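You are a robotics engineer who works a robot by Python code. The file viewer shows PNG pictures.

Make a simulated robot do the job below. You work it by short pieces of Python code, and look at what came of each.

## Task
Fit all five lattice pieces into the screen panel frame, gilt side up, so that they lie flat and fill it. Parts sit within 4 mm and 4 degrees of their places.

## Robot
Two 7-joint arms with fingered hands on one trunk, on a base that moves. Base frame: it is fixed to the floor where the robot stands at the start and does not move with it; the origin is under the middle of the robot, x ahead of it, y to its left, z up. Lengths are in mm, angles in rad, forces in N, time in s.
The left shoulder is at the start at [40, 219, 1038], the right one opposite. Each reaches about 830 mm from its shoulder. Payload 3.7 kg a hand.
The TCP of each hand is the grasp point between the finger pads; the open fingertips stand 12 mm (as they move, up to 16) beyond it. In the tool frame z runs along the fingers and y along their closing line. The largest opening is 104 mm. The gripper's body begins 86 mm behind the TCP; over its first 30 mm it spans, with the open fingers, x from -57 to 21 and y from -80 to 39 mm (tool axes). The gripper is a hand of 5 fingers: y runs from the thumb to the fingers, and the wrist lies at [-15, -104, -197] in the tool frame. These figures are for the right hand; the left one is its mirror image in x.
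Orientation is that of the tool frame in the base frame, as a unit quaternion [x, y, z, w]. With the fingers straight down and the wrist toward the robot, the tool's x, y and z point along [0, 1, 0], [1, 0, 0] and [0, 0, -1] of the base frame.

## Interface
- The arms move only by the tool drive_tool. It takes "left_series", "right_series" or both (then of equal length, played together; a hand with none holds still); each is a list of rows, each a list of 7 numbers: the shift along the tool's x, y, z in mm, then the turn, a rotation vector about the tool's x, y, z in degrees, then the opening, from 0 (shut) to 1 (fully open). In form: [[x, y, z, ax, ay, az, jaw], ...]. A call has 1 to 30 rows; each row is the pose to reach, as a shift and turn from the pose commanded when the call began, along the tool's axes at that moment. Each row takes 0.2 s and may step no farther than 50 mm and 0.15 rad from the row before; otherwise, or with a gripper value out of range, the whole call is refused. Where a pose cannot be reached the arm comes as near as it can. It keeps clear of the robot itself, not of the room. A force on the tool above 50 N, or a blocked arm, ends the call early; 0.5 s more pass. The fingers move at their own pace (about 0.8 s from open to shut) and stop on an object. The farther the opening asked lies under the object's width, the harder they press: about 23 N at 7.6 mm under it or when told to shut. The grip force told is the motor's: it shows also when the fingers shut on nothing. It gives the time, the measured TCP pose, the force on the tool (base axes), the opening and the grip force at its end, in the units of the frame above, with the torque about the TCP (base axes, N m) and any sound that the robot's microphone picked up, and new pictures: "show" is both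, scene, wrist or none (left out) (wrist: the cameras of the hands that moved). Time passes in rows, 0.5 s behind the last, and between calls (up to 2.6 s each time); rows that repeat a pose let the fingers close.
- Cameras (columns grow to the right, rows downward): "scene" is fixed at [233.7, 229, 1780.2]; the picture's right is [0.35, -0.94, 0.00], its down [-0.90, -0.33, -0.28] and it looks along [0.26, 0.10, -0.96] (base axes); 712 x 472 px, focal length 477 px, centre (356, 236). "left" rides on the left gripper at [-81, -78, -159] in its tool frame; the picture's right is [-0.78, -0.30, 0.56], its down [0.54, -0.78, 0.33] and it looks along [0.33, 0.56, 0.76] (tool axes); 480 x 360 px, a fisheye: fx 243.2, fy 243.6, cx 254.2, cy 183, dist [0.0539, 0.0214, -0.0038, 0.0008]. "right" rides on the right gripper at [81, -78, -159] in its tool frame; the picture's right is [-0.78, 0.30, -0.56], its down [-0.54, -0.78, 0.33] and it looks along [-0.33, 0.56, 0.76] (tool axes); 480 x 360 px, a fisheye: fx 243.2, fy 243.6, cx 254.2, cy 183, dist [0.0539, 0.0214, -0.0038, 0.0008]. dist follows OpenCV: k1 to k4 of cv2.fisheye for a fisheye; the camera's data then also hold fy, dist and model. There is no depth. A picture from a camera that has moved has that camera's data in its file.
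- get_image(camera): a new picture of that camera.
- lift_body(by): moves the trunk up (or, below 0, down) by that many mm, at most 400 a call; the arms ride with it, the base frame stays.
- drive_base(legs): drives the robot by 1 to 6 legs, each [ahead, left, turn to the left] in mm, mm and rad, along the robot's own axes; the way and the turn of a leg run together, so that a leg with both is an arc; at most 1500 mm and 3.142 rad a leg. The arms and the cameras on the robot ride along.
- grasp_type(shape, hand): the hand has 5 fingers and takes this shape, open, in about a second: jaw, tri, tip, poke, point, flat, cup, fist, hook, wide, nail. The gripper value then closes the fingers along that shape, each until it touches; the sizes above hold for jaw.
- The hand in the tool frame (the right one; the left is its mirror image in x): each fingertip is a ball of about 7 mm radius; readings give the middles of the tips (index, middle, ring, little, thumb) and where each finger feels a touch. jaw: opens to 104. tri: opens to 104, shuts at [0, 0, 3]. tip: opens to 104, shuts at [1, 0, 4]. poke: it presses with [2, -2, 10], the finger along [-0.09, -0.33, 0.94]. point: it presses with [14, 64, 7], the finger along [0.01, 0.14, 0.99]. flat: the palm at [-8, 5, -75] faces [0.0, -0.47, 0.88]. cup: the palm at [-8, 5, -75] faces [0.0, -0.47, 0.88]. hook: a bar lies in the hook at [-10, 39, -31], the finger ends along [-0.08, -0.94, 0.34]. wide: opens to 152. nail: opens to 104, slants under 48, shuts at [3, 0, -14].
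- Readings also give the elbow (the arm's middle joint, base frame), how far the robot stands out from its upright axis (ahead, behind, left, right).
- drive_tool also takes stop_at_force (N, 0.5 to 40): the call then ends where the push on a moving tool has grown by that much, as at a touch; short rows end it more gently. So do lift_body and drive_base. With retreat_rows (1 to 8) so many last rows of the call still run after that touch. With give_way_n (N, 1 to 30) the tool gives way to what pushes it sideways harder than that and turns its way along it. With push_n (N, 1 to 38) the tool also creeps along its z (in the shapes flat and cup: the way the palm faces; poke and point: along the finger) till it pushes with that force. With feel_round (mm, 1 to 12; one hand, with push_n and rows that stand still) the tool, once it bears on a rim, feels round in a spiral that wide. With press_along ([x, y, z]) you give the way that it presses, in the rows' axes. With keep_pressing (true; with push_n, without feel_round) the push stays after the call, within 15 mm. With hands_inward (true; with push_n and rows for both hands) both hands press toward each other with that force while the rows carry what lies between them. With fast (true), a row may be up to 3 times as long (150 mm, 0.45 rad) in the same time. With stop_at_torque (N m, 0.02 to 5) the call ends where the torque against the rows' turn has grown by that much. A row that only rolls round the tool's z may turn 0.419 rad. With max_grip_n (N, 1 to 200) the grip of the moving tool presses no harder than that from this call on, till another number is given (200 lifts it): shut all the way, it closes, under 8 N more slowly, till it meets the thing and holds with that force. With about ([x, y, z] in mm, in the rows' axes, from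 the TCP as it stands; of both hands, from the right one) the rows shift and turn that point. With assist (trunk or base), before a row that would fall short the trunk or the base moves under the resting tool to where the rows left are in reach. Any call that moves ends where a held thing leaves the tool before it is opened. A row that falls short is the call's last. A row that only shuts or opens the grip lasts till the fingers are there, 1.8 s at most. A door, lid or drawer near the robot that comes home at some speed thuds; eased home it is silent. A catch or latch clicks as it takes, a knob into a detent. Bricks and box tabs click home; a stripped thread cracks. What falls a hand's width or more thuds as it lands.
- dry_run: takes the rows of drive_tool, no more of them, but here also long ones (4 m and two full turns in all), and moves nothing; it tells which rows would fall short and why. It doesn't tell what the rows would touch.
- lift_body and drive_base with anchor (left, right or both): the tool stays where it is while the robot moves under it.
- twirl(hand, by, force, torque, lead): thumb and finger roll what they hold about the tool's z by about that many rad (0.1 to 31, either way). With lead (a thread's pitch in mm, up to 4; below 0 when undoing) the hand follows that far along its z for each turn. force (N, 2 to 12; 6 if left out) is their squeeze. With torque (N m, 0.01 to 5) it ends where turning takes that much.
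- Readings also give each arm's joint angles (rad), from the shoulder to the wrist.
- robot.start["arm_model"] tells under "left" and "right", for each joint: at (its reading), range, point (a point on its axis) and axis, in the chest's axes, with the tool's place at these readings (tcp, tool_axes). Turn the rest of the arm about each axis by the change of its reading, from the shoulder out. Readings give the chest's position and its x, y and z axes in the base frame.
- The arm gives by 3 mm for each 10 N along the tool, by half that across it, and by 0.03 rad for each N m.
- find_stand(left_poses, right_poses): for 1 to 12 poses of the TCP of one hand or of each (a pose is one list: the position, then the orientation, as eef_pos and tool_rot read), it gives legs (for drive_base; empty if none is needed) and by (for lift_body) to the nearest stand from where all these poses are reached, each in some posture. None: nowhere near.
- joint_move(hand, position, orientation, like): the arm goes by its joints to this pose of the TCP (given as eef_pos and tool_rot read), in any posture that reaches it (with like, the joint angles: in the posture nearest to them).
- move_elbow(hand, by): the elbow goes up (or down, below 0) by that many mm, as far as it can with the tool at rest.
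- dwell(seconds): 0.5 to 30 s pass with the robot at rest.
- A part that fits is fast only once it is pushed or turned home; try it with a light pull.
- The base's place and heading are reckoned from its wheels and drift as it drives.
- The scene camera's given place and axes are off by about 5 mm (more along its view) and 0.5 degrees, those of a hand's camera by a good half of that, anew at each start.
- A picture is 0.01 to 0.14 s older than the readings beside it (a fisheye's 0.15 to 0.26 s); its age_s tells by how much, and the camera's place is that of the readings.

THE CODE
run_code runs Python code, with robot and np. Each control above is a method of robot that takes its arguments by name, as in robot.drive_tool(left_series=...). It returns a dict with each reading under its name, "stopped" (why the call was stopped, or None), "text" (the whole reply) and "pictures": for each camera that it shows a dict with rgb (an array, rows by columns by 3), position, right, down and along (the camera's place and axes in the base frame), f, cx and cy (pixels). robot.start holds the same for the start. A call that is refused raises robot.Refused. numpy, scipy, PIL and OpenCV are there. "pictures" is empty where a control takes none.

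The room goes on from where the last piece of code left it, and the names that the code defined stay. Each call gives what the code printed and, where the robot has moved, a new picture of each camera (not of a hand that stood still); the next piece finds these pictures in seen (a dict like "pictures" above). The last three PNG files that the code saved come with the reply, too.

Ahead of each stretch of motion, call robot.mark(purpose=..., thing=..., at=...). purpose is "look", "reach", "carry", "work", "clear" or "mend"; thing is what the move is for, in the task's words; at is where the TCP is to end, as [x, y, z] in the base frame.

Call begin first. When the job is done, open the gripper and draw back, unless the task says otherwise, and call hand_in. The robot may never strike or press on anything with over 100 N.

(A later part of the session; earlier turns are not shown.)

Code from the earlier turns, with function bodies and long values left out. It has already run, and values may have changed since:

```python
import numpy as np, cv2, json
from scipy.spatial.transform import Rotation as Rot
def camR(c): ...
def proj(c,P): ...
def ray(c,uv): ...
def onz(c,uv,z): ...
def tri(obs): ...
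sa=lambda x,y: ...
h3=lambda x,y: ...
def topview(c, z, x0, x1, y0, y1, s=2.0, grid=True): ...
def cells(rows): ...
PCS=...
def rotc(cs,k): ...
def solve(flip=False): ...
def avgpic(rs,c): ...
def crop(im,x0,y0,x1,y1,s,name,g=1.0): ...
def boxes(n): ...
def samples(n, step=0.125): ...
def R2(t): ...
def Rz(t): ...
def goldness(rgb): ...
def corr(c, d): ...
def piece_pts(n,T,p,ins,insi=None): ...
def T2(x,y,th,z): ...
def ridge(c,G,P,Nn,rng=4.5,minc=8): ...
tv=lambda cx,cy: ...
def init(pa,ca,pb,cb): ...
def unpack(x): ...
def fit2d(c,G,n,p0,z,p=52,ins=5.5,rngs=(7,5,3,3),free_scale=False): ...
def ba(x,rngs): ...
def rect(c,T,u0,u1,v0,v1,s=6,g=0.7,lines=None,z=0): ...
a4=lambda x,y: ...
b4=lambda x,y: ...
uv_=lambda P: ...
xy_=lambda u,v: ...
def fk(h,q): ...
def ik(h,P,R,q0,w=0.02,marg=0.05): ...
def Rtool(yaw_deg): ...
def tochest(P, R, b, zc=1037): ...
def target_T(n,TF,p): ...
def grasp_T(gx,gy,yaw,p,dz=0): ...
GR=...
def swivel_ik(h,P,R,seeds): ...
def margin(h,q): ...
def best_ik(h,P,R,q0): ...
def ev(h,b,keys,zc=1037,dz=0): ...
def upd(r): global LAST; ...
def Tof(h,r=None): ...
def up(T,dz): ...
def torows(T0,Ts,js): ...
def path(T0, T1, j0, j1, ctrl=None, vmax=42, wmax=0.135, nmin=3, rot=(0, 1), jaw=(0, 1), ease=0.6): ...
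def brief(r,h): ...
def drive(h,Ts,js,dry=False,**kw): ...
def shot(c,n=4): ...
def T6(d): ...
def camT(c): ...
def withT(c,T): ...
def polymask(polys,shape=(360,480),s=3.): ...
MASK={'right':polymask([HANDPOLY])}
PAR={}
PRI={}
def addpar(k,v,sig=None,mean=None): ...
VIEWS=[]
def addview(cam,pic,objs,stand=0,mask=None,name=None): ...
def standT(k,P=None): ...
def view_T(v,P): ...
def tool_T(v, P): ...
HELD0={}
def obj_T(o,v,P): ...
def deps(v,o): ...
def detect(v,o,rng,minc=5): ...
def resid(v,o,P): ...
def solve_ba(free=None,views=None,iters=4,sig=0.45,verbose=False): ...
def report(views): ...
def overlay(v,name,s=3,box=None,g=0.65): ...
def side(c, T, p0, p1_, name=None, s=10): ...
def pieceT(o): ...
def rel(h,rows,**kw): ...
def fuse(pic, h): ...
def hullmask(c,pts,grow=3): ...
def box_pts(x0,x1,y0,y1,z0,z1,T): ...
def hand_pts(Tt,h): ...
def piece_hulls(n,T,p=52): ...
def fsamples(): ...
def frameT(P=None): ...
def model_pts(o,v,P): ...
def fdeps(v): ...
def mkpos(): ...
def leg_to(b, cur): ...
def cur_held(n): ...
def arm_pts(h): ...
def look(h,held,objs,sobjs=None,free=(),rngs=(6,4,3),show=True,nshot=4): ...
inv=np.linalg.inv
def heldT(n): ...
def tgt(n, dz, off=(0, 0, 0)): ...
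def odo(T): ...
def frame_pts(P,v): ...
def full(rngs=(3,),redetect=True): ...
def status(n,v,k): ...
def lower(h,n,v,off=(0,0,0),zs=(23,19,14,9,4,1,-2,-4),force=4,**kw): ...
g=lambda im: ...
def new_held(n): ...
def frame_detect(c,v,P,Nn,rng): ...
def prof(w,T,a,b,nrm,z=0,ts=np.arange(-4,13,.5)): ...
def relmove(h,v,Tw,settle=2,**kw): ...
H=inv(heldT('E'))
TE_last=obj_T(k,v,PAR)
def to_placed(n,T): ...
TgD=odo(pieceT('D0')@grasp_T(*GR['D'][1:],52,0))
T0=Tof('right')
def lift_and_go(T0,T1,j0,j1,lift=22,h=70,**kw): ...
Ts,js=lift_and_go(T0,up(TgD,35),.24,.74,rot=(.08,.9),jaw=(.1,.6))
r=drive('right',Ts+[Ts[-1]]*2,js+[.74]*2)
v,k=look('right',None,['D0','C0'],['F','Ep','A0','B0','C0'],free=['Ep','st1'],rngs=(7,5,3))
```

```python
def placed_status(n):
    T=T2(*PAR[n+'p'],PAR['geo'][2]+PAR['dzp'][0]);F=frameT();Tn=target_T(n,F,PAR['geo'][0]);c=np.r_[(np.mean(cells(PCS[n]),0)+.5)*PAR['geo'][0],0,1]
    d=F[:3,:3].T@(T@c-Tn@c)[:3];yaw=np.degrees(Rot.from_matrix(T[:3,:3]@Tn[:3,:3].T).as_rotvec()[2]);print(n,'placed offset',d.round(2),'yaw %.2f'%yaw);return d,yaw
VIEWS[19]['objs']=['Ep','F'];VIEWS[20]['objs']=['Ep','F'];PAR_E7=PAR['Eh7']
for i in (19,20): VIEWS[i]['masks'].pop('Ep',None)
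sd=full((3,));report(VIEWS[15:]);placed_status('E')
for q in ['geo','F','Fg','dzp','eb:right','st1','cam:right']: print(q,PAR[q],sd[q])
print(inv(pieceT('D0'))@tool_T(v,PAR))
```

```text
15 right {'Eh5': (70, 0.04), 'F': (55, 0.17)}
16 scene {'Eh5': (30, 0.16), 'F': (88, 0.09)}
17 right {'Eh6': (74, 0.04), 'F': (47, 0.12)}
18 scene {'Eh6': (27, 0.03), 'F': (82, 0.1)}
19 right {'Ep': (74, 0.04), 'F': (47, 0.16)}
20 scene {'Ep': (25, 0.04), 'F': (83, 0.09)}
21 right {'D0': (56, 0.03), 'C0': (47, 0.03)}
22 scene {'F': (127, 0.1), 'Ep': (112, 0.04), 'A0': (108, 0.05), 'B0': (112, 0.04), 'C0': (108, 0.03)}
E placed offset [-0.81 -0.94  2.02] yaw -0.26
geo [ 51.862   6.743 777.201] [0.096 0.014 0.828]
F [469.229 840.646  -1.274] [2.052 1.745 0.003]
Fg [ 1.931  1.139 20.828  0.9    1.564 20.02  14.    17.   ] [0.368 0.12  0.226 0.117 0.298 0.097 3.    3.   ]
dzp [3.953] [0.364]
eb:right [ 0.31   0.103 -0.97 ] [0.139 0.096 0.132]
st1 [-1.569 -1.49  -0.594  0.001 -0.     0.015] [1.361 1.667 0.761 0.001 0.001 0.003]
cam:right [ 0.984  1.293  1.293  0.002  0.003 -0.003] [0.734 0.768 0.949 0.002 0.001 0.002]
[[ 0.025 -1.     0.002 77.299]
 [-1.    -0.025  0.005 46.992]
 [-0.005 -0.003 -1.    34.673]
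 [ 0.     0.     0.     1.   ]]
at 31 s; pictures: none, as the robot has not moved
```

```python
def descend_grasp(h,n,v,jaw,dz=-3.3):
    T0=tool_T(v,PAR);Tg=pieceT(n+'0')@grasp_T(*GR[n][1:],PAR['geo'][0],0);z0=T0[2,3]-Tg[2,3]
    zs=[z0-7,z0-14,14,8,3,0,dz];zs=[z for i,z in enumerate(zs) if i==0 or z<min(zs[:i])]
    Ts=[up(Tg,z) for z in zs]
    r=upd(robot.drive_tool(**{h+'_series':torows(T0,Ts,[jaw]*len(Ts))},stop_at_force=4));brief(r,h);return r,Tg
r,Tg=descend_grasp('right','D',v,.74)
if r['stopped'] is None:
    r=rel('right',[[0,0,0,0,0,0,.3],[0,0,0,0,0,0,0]])
    T=Tof('right')
    robot.mark(purpose='carry',thing='lattice piece (D)',at=[float(T[0,3]),float(T[1,3]),float(T[2,3]+45)])
    r=rel('right',[[0,0,-z,0,0,0,0] for z in (4,14,28,40,45,45)])
    HELD0['Dh']=inv(up(Tg,-3.3))@pieceT('D0');addpar('Dh',np.zeros(6),[10,10,10,.2,.2,.2])
    HANDPOLY3=[(735,560),(770,490),(830,440),(950,395),(1030,405),(1180,535),(1330,660),(1440,655),(1440,1080),(1120,1080),(1105,985),(1020,905),(985,815),(860,890),(740,895),(660,860),(655,810),(700,790),(765,780),(790,700),(850,630),(800,615)]
    MASKS={'narrow':MASK['right'],'wide':polymask([HANDPOLY3])};MASK['right']=MASKS['wide']
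    v,k=look('right','D',['C0'],['F','Ep'],rngs=(8,6,4,3))
    print(inv(heldT('D')))
```

```text
t 33.4 stopped None | pos [354.4 275.6 773.9] rot [  0.38   0.   110.62] F [-0.1, -0.3, -0.8] M [0.01, 0.01, -0.01] gap 74.8 grip 0.1
   q [0.997, 1.766, -1.382, 2.314, 2.035, -0.878, -1.196] elbow [257.8, -49.3, 1072.4] chest [7.1, 422.4, 1046.9] tips [[9.2, 45.0, 4.0], [-7.9, 45.8, 4.2], [-25.4, -7.0, -55.8], [-35.6, -7.9, -62.3], [-0.5, -46.9, 3.4]]
    right joints allow a turn about the tool's z of [0.524, -2.967]
t 34.9 stopped None | pos [354.3 275.5 774. ] rot [  0.38   0.   110.62] F [-0.3, 1.0, 0.2] M [-0.06, 0.01, 0.02] gap 51.9 grip 23.1
   q [0.997, 1.766, -1.381, 2.316, 2.033, -0.88, -1.194] elbow [257.8, -49.3, 1072.4] chest [7.0, 422.4, 1046.9] tips [[8.2, 35.0, 4.5], [-9.3, 35.5, 4.3], [-24.9, -6.4, -62.7], [-36.1, -7.1, -68.2], [0.3, -35.5, 3.6]]
    left_mean force [0.11, -0.07, -0.15]
    right_mean force [0.05, 0.11, -0.09]
    right_touch [[8.8, 30.6, 4.2], [-9.1, 30.9, 4.5], None, None, [0.0, -31.2, 2.6]]
    right joints allow a turn about the tool's z of [0.524, -2.967]
t 36.5 stopped None | pos [354.8 274.7 817.1] rot [  0.57   0.19 110.62] F [0.3, 0.6, -0.2] M [-0.01, -0.01, -0.01] gap 51.9 grip 23.0
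   q [1.058, 1.817, -1.272, 2.344, 2.122, -0.998, -1.145] elbow [241.9, -52.7, 1083.3] chest [7.0, 422.4, 1046.9] tips [[9.0, 36.5, 4.2], [-9.3, 35.5, 4.3], [-25.2, -5.0, -65.0], [-37.3, -5.7, -69.5], [0.3, -35.5, 3.6]]
    right_touch [[9.7, 31.0, 4.7], [-9.0, 31.1, 3.8], None, None, [-0.2, -30.8, 3.2]]
    right joints allow a turn about the tool's z of [0.524, -2.793]
23 right {'Dh8': (60, 0.03), 'C0': (39, 0.03)}
24 scene {'Dh8': (39, 0.05), 'F': (127, 0.1), 'Ep': (112, 0.04)}
held change [-0.635 -0.127 -0.035] [-1.085 -0.167 -0.74 ]
view corr [ 1.039 -0.486  0.944] [-0.03   0.088 -0.011]
[[ 0.022 -1.    -0.003 72.365]
 [-1.    -0.022  0.019 43.648]
 [-0.019  0.003 -1.    -2.661]
 [ 0.     0.     0.     1.   ]]
at 36 s; pictures: scene, right, a.png, b.png
```

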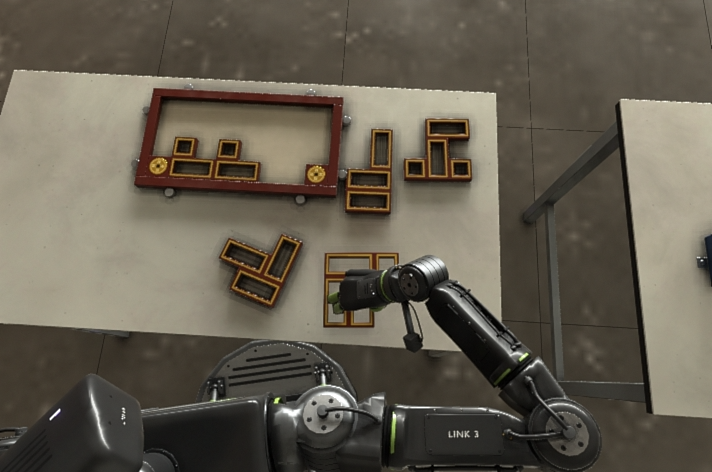

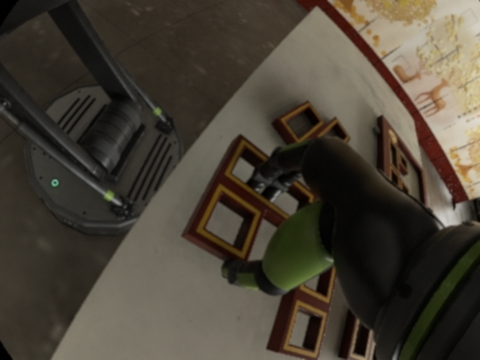

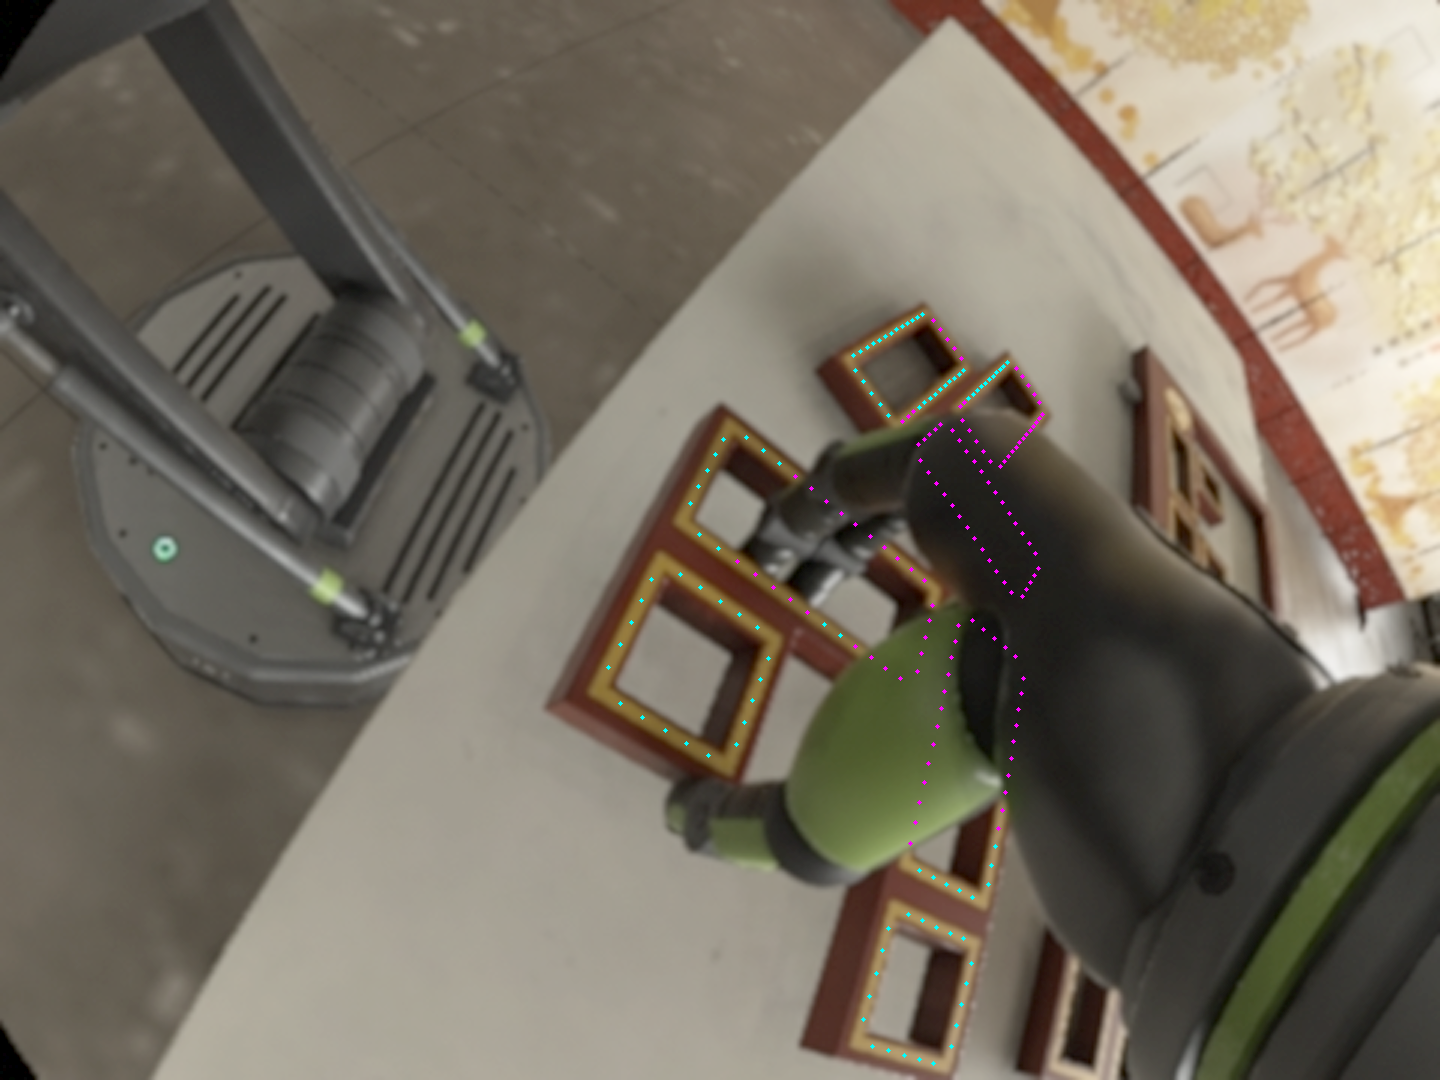

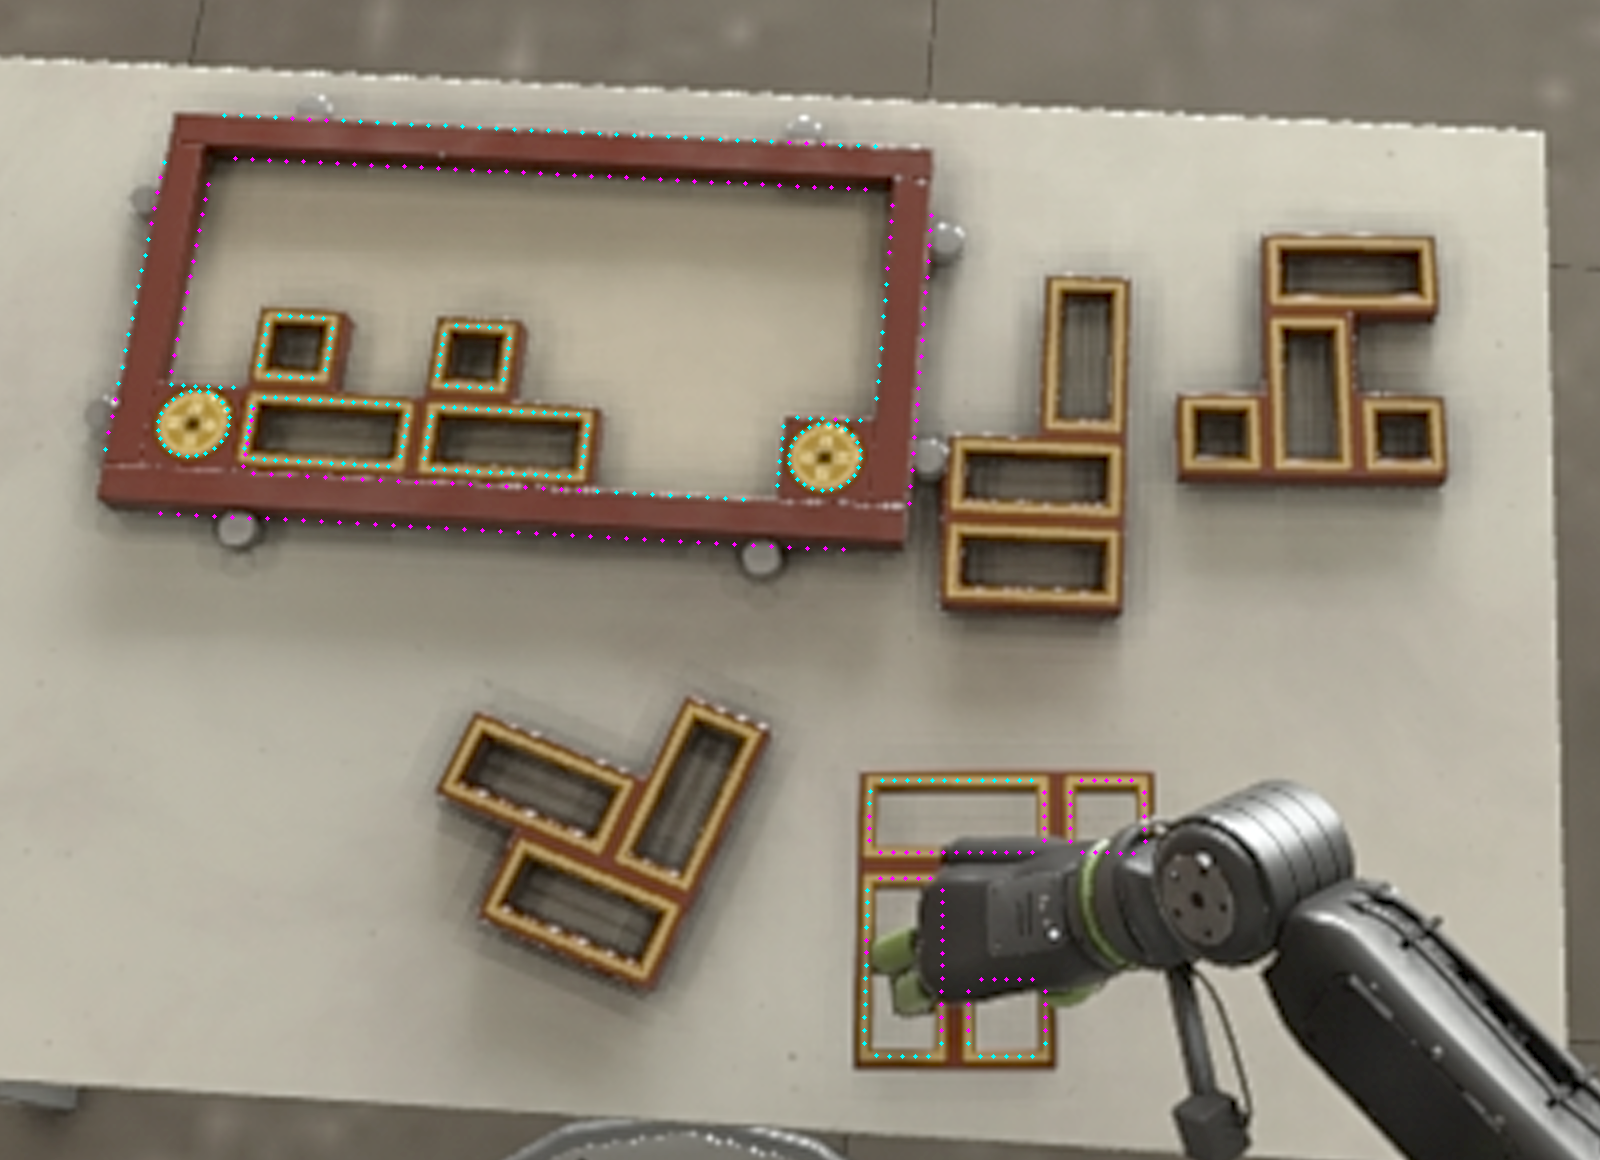

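```python
HP=16.
def tgt2(n,corner,zb,du=0,dv=0,ru=0,rv=0,yaw=0):
    # piece pose with its bottom corner (cells) at height zb over the frame top, tilted about that corner
    p=PAR['geo'][0];F=frameT();L=inv(F)@target_T(n,F,p);c=np.array([corner[0]*p,corner[1]*p,-HP])
    M=np.eye(4);M[:3,:3]=Rot.from_rotvec(np.radians([ru,rv,0])).as_matrix()@Rz(np.radians(yaw));M[:3,3]=np.array([c[0]+du,c[1]+dv,zb])-M[:3,:3]@c
    return F@M@L
def status2(n,v,k,corner):
    p=PAR['geo'][0];F=frameT();M=inv(F)@obj_T(k,v,PAR)@inv(inv(F)@target_T(n,F,p));c=np.array([corner[0]*p,corner[1]*p,-HP,1])
    d=(M@c)[:3]-[c[0],c[1],0];rv=np.degrees(Rot.from_matrix(M[:3,:3]).as_rotvec());print(n,'corner du,dv,zb',d.round(2),'ru,rv,yaw',rv.round(2));return d,rv
Th=odo(tgt2('D',(8,4),10,-4,-4,-4,0)@inv(heldT('D')));T0=Tof('right')
Ts,js=path(T0,Th,0,0,ctrl=[T0[:3,3]+[0,0,30]+.15*(Th-T0)[:3,3],Th[:3,3]+[0,0,50]],rot=(0,.9));Ts+=[Th]*2;js+=[0,0]
r=drive('right',Ts+[odo(tgt2('D',(8,4),-15,2,2)@inv(heldT('D')))],js+[0],dry=True)
if 'every row is in reach' in r['text']:
    robot.mark(purpose='carry',thing='lattice piece (D) to its place in the frame',at=[float(a) for a in odo(tgt2('D',(8,4),-14)@inv(heldT('D')))[:3,3]])
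    r=drive('right',Ts,js)
    v,k=look('right','D',['F','Ep'],['F','Ep'],rngs=(8,6,4,3));status2('D',v,k,(8,4))
```

```text
18 rows: every row is in reach
right fingertips at the last pose, as now bent (base frame): [[726.0, 599.0, 776.0], [731.0, 582.0, 776.0], [697.0, 556.0, 845.0], [699.0, 544.0, 851.0], [660.0, 569.0, 777.0]]
t 40.6 stopped None | pos [687.  584.  808.8] rot [-1.63  3.42 17.49] F [0.3, -0.6, -1.8] M [0.02, 0.02, -0.02] gap 51.6 grip 23.2
   q [1.354, 0.382, -1.258, 1.045, 0.846, -1.271, 0.833] elbow [451.4, 293.5, 992.9] chest [9.0, 425.7, 1051.4] tips [[9.0, 36.5, 4.2], [-8.7, 35.1, 4.2], [-24.8, -4.0, -65.0], [-37.3, -5.7, -69.5], [0.0, -35.1, 2.2]]
    left_mean force [0.05, -0.03, -0.13]
    right_mean force [0.21, 0.1, -0.85]
    right_touch [[8.4, 30.4, 3.4], [-7.5, 31.3, 4.4], None, None, [-0.1, -30.6, 3.5]]
    right joints allow a turn about the tool's z of [0.873, -1.047]
25 right {'Dh9': (59, 0.04), 'F': (21, 0.07), 'Ep': (53, 0.05)}
26 scene {'Dh9': (23, 0.11), 'F': (51, 0.11), 'Ep': (112, 0.04)}
held change [ 0.248 -0.309  0.474] [-1.138 -0.114  0.504]
view corr [-0.548 -2.511  0.355] [-0.095 -0.117 -0.022]
D corner du,dv,zb [-4.99 -1.06  9.14] ru,rv,yaw [-4.02  1.12  0.44]
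at 41 s; pictures: scene, right, a.png, b.png
```

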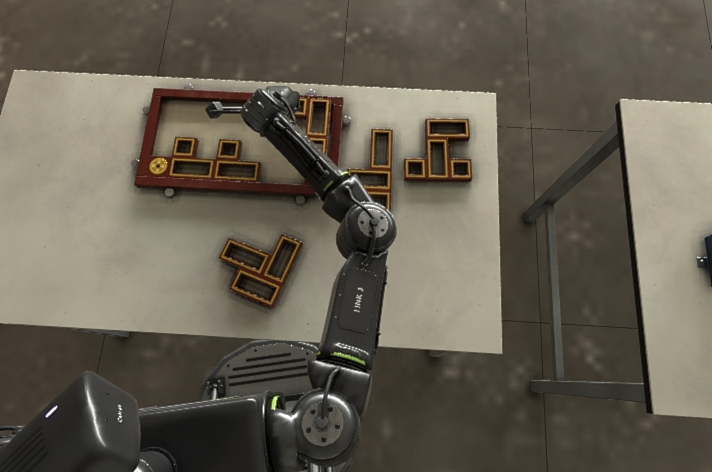

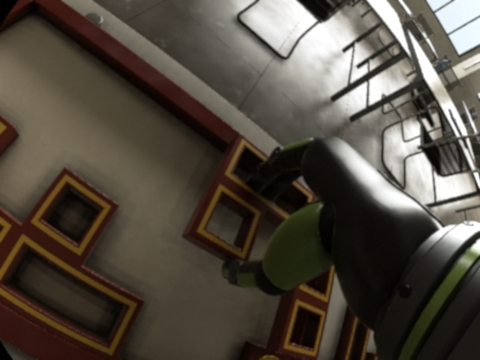

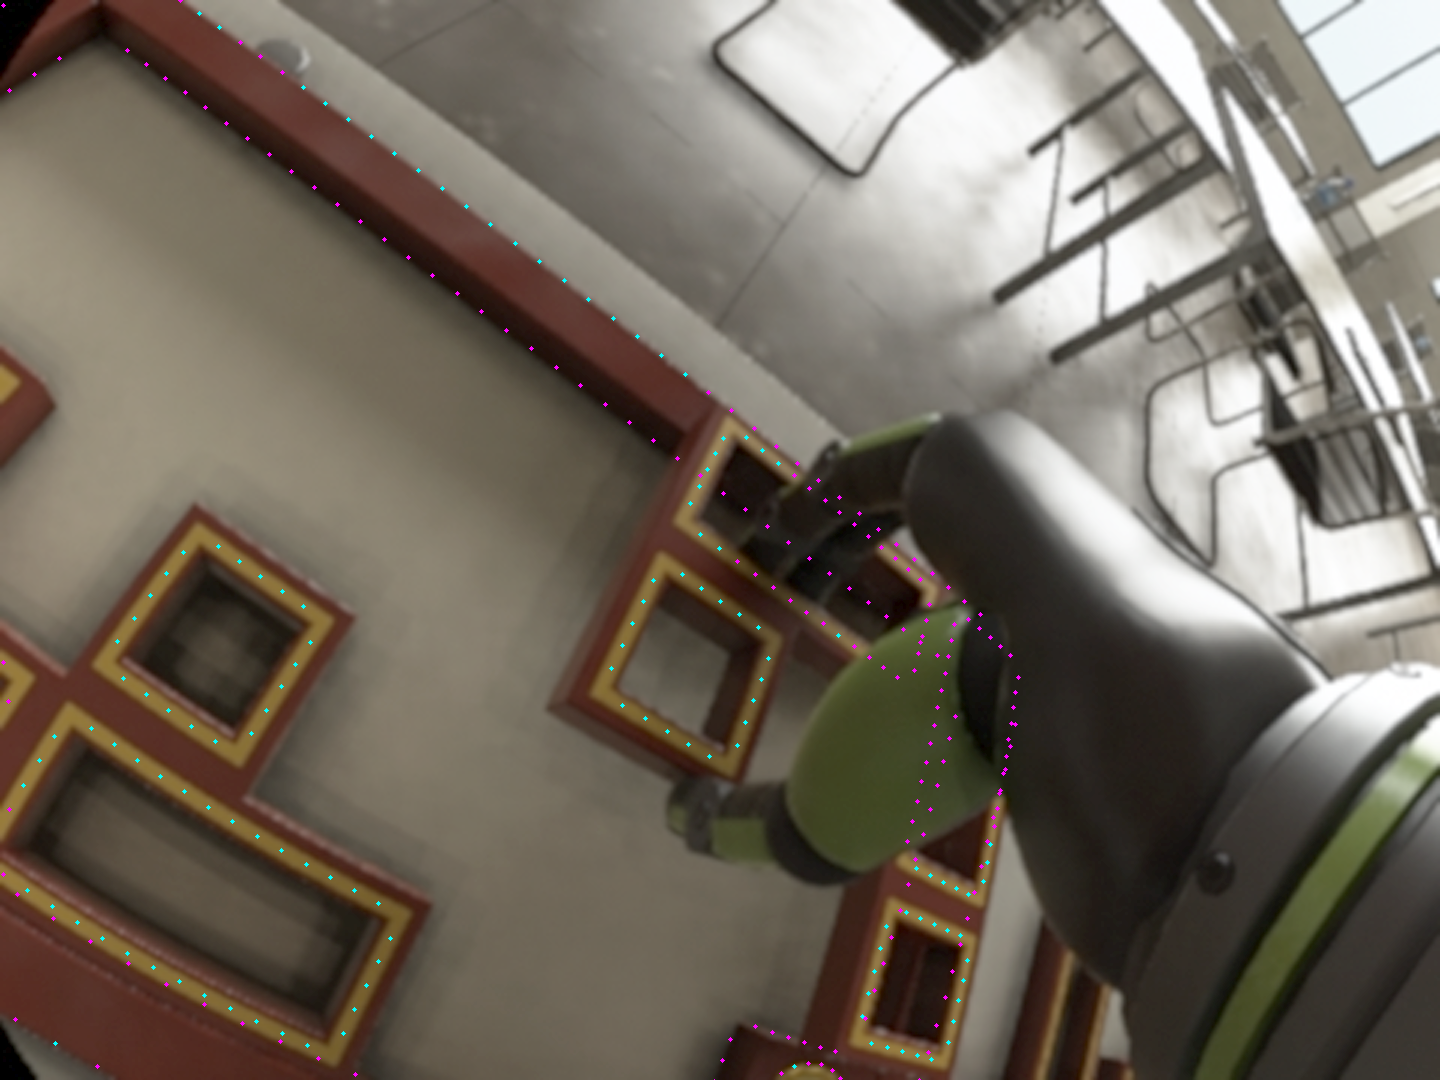

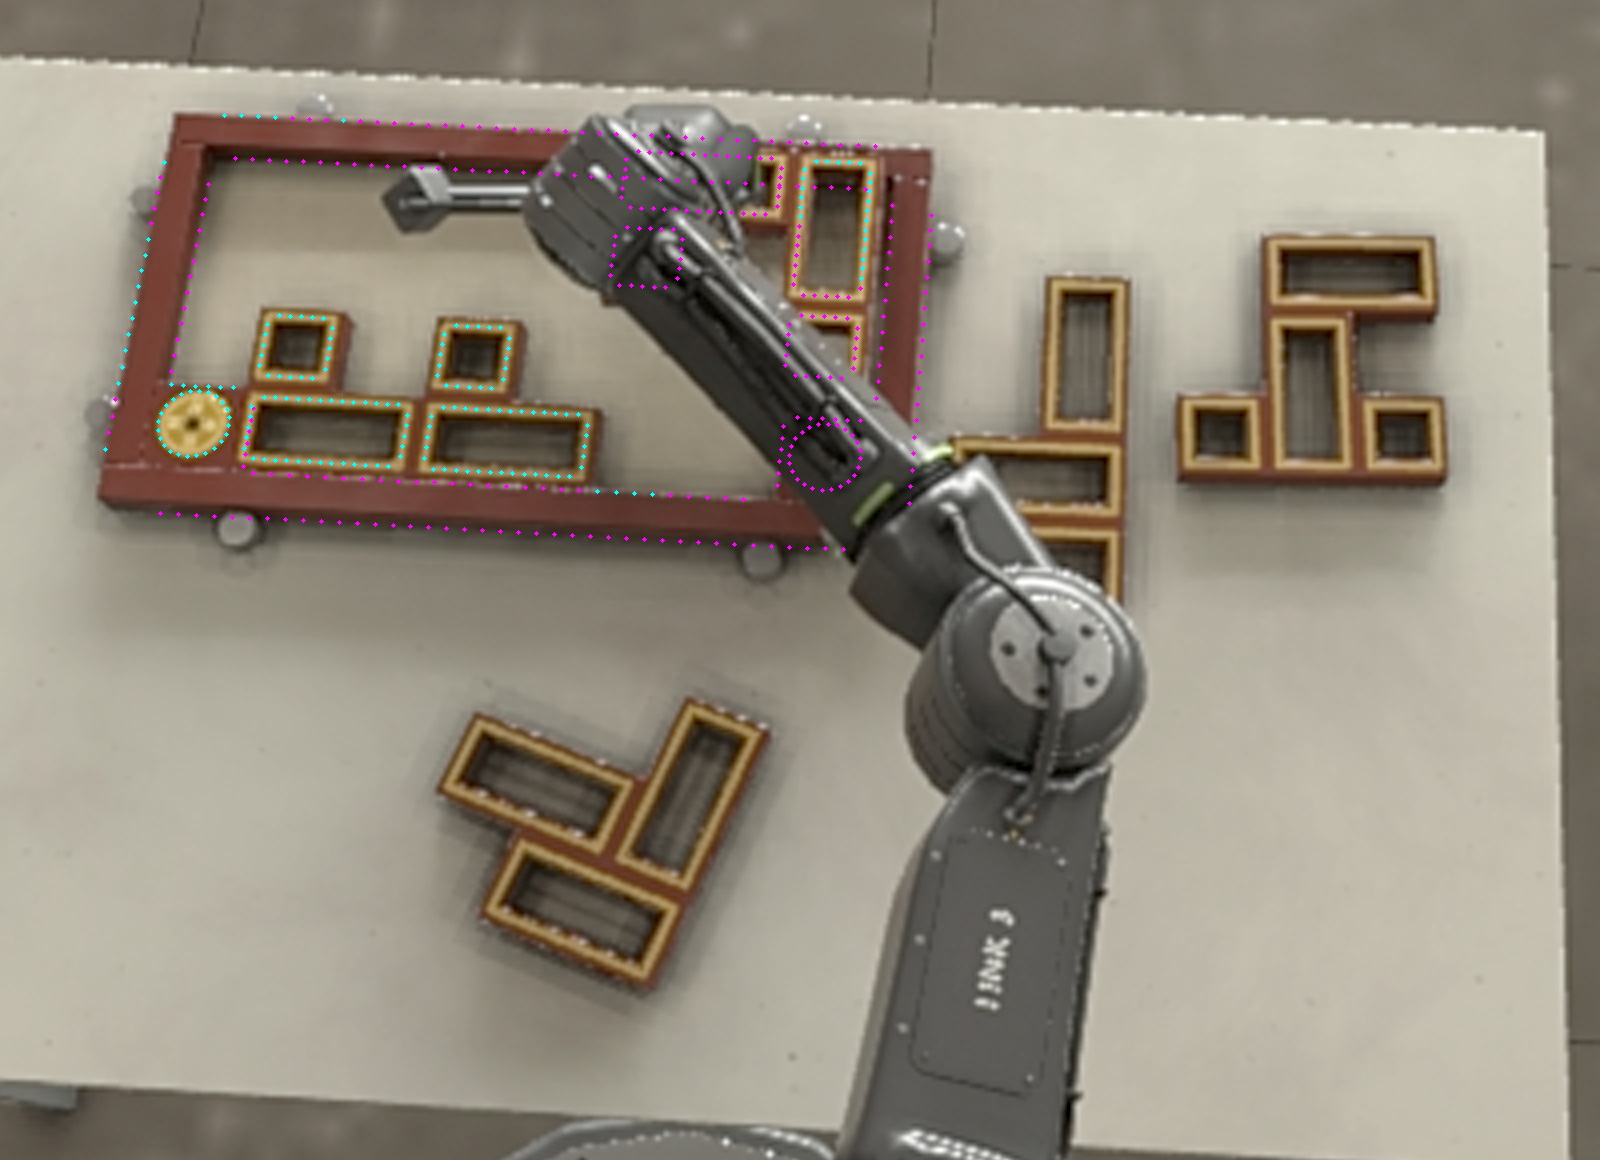

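```python
def seq(h,n,v,corner,steps,settle=2,**kw):
    T0=tool_T(v,PAR);H=inv(heldT(n));Ts=[tgt2(n,corner,*s)@H for s in steps];Ts+=[Ts[-1]]*settle
    r=upd(robot.drive_tool(**{h+'_series':torows(T0,Ts,[0]*len(Ts))},**kw));brief(r,h);return r,Ts[-1]
def toolerr(v,Tw):
    T=tool_T(v,PAR);F=frameT()[:3,:3];print('tool err',(F.T@(T-Tw)[:3,3]).round(2),np.degrees(F.T@Rot.from_matrix(T[:3,:3]@Tw[:3,:3].T).as_rotvec()).round(2))
r,Tw=seq('right','D',v,(8,4),[(5,-4,-3,-4,0),(0,-4,-3,-4,0),(-4,-4,-2.5,-4,0),(-5,-4,-.5,-4,0),(-5,-4,1.2,-4,0)],stop_at_force=6)
v,k=look('right','D',['F','Ep'],['F','Ep'],rngs=(6,4,3));status2('D',v,k,(8,4));toolerr(v,Tw)
```

```text
t 42.2 stopped None | pos [691.2 585.3 793.4] rot [-2.93  3.25 16.76] F [-1.2, -1.0, -0.9] M [0.04, 0.0, 0.02] gap 51.6 grip 23.0
   q [1.339, 0.356, -1.272, 1.0, 0.822, -1.251, 0.834] elbow [451.7, 299.2, 986.4] chest [8.8, 425.7, 1051.4] tips [[9.1, 35.1, 4.0], [-8.7, 35.1, 4.2], [-24.8, -4.0, -65.0], [-37.3, -5.7, -69.5], [0.0, -35.1, 2.2]]
    left_mean force [-0.37, 0.4, -0.23]
    right_mean force [-0.52, 0.1, -0.67]
    right_touch [[8.8, 31.3, 4.4], [-8.6, 30.9, 4.1], None, None, [-0.3, -31.3, 3.5]]
    right joints allow a turn about the tool's z of [0.873, -1.047]
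27 right {'Dh10': (60, 0.03), 'F': (22, 0.06), 'Ep': (49, 0.05)}
28 scene {'Dh10': (25, 0.05), 'F': (53, 0.11), 'Ep': (112, 0.04)}
held change [ 0.159 -0.109  0.186] [-0.107 -0.014  0.035]
view corr [-0.128 -0.965 -0.566] [-0.06  -0.1   -0.171]
D corner du,dv,zb [-3.55 -0.38 -3.71] ru,rv,yaw [-4.09 -0.13 -0.02]
tool err [ 0.46 -1.4   1.01] [-0.07 -0.24 -0.04]
at 42 s; pictures: scene, right, a.png, b.png
```

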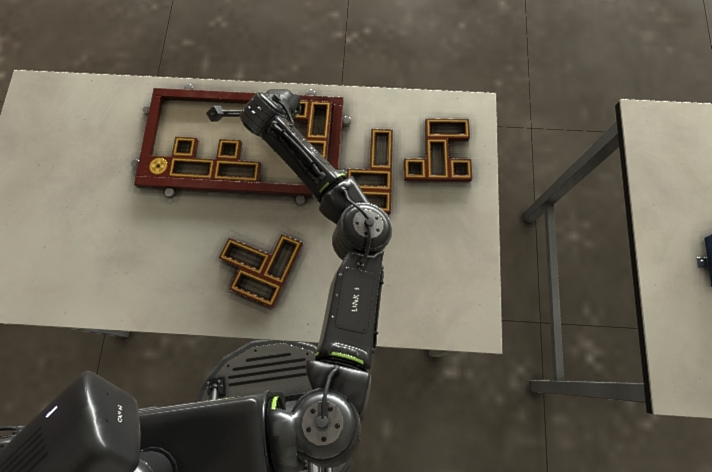

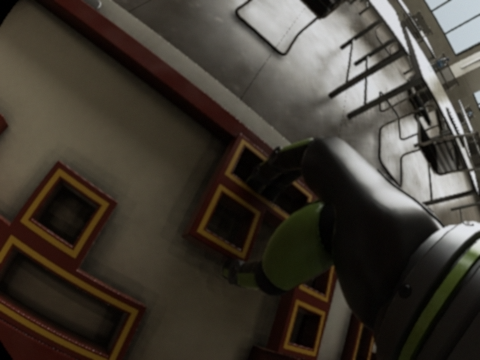

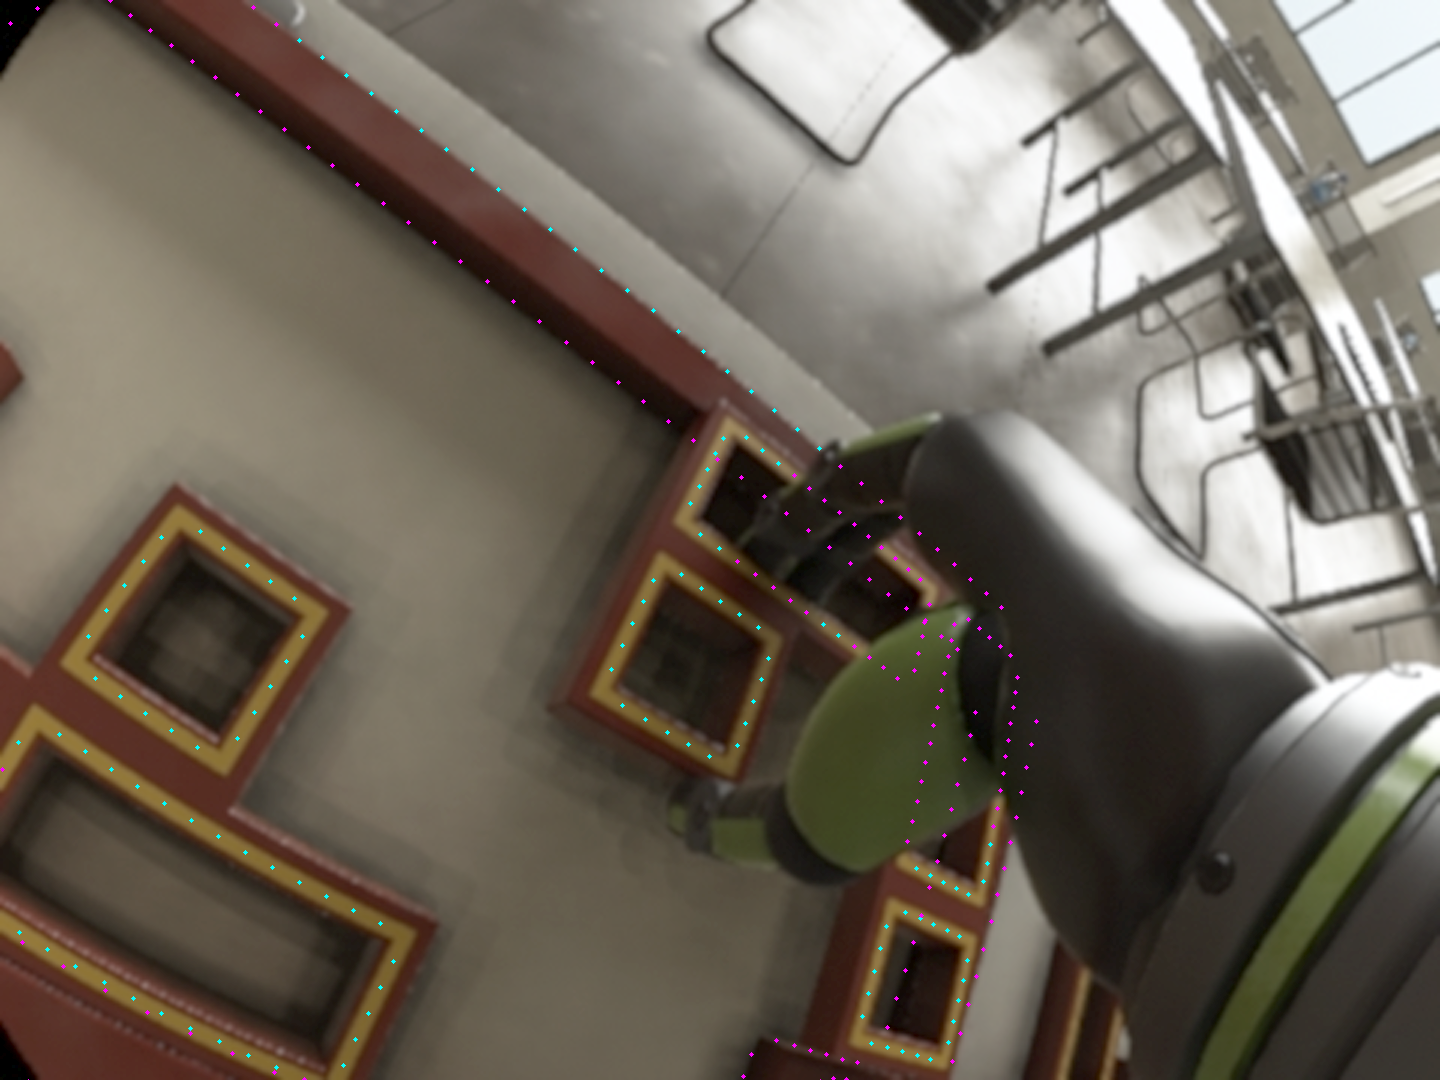

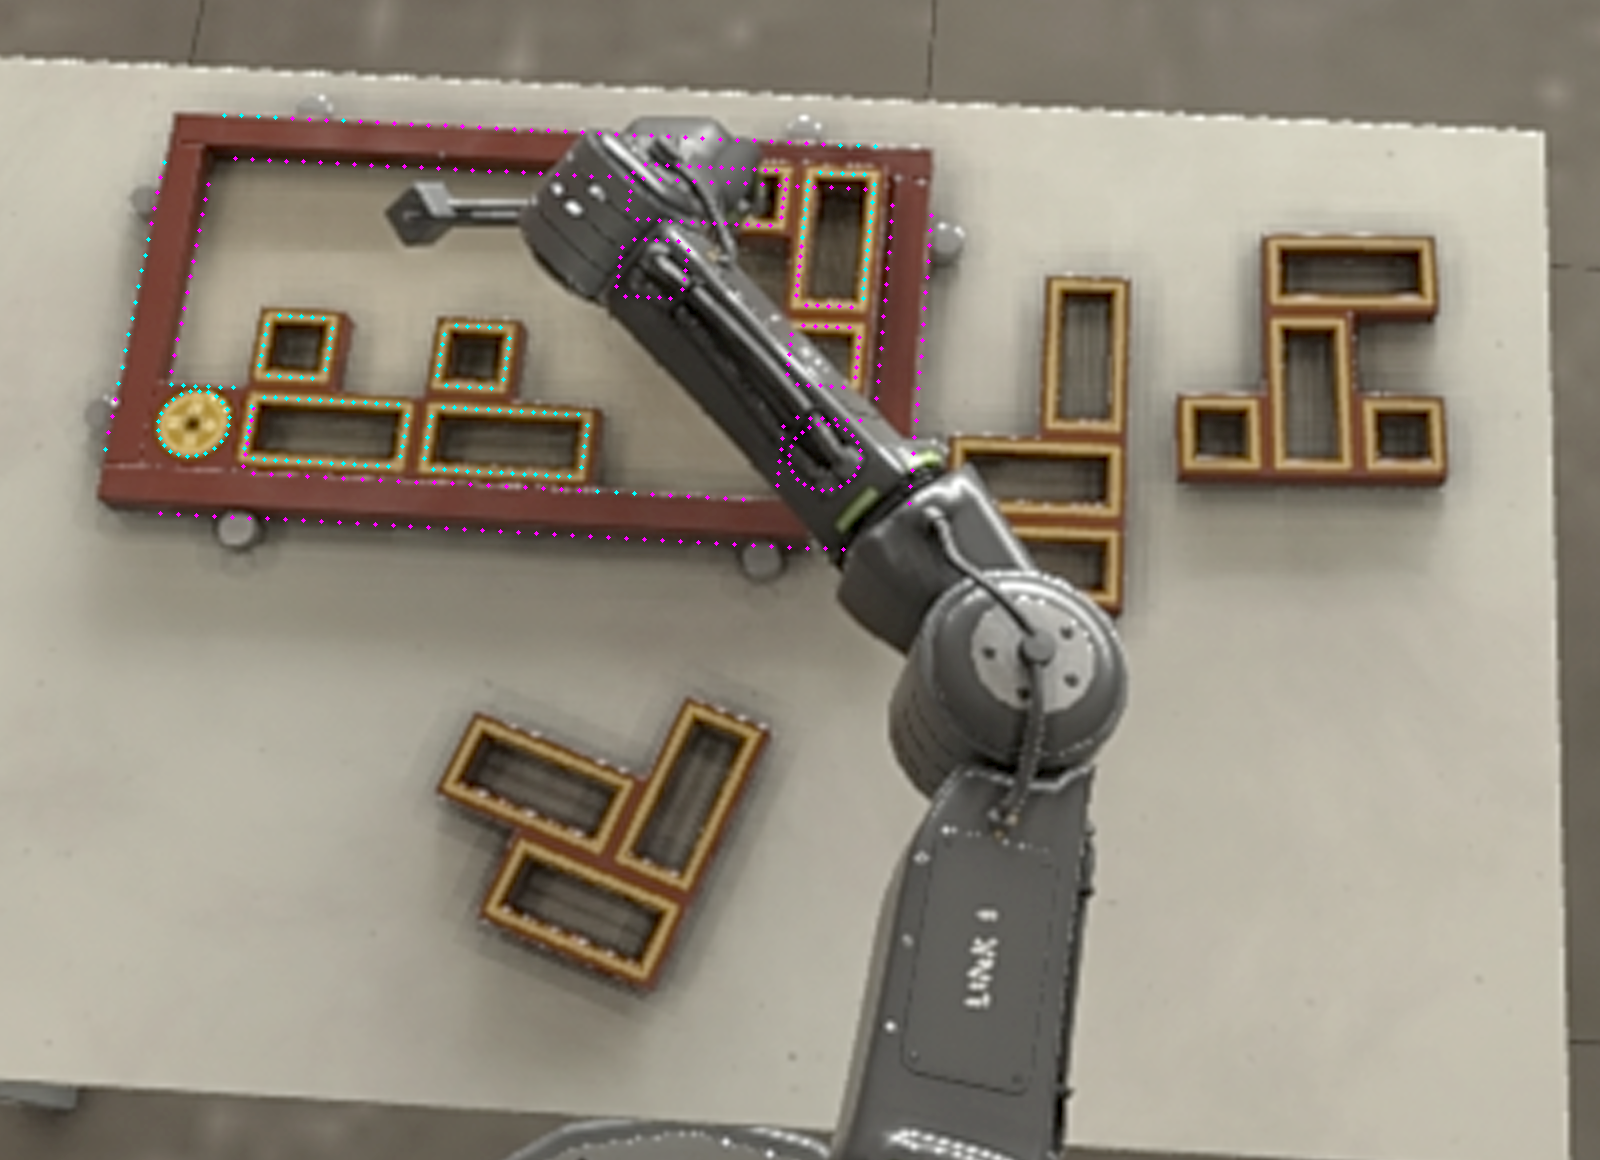

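```python
r,Tw=seq('right','D',v,(8,4),[(-4.5,-3.5,1.2,-3.6,0),(-5,-3.5,1.3,-2.6,0),(-5.5,-3.5,1.3,-1.5,0),(-7,-3.5,1.2,-.6,0),(-10,-3,1,0,0),(-12.5,-2.5,1,0,0)],stop_at_force=6)
v,k=look('right','D',['F','Ep'],['F','Ep'],rngs=(6,4,3));status2('D',v,k,(8,4));toolerr(v,Tw)
```

```text
t 44.0 stopped None | pos [689.7 584.9 779.2] rot [-2.11 -0.49 16.83] F [-0.8, -0.7, -0.6] M [0.02, 0.02, 0.05] gap 50.9 grip 22.8
   q [1.295, 0.393, -1.288, 1.084, 0.74, -1.201, 0.915] elbow [450.0, 288.5, 974.4] chest [8.9, 425.7, 1051.4] tips [[9.1, 35.1, 4.0], [-8.7, 35.1, 4.2], [-24.8, -4.0, -65.0], [-37.3, -5.7, -69.5], [0.1, -36.4, 2.7]]
    left_mean force [0.09, -0.23, 0.25]
    right_mean force [-0.69, -0.16, -0.65]
    right_touch [[8.5, 31.0, 4.1], [-7.9, 30.8, 3.8], None, None, [-0.1, -30.2, 2.9]]
    right joints allow a turn about the tool's z of [0.873, -1.222]
29 right {'Dh11': (60, 0.04), 'F': (26, 0.11), 'Ep': (41, 0.07)}
30 scene {'Dh11': (28, 0.07), 'F': (61, 0.14), 'Ep': (97, 0.09)}
held change [0.571 0.209 0.361] [-0.494  0.152 -0.069]
view corr [ 0.046 -0.596 -0.339] [-0.062 -0.134 -0.077]
D corner du,dv,zb [ -2.98   0.08 -14.06] ru,rv,yaw [-0.03  0.69 -0.03]
tool err [-0.45 -0.23  0.03] [-0.18  0.2   0.04]
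at 44 s; pictures: scene, right, a.png, b.png
```

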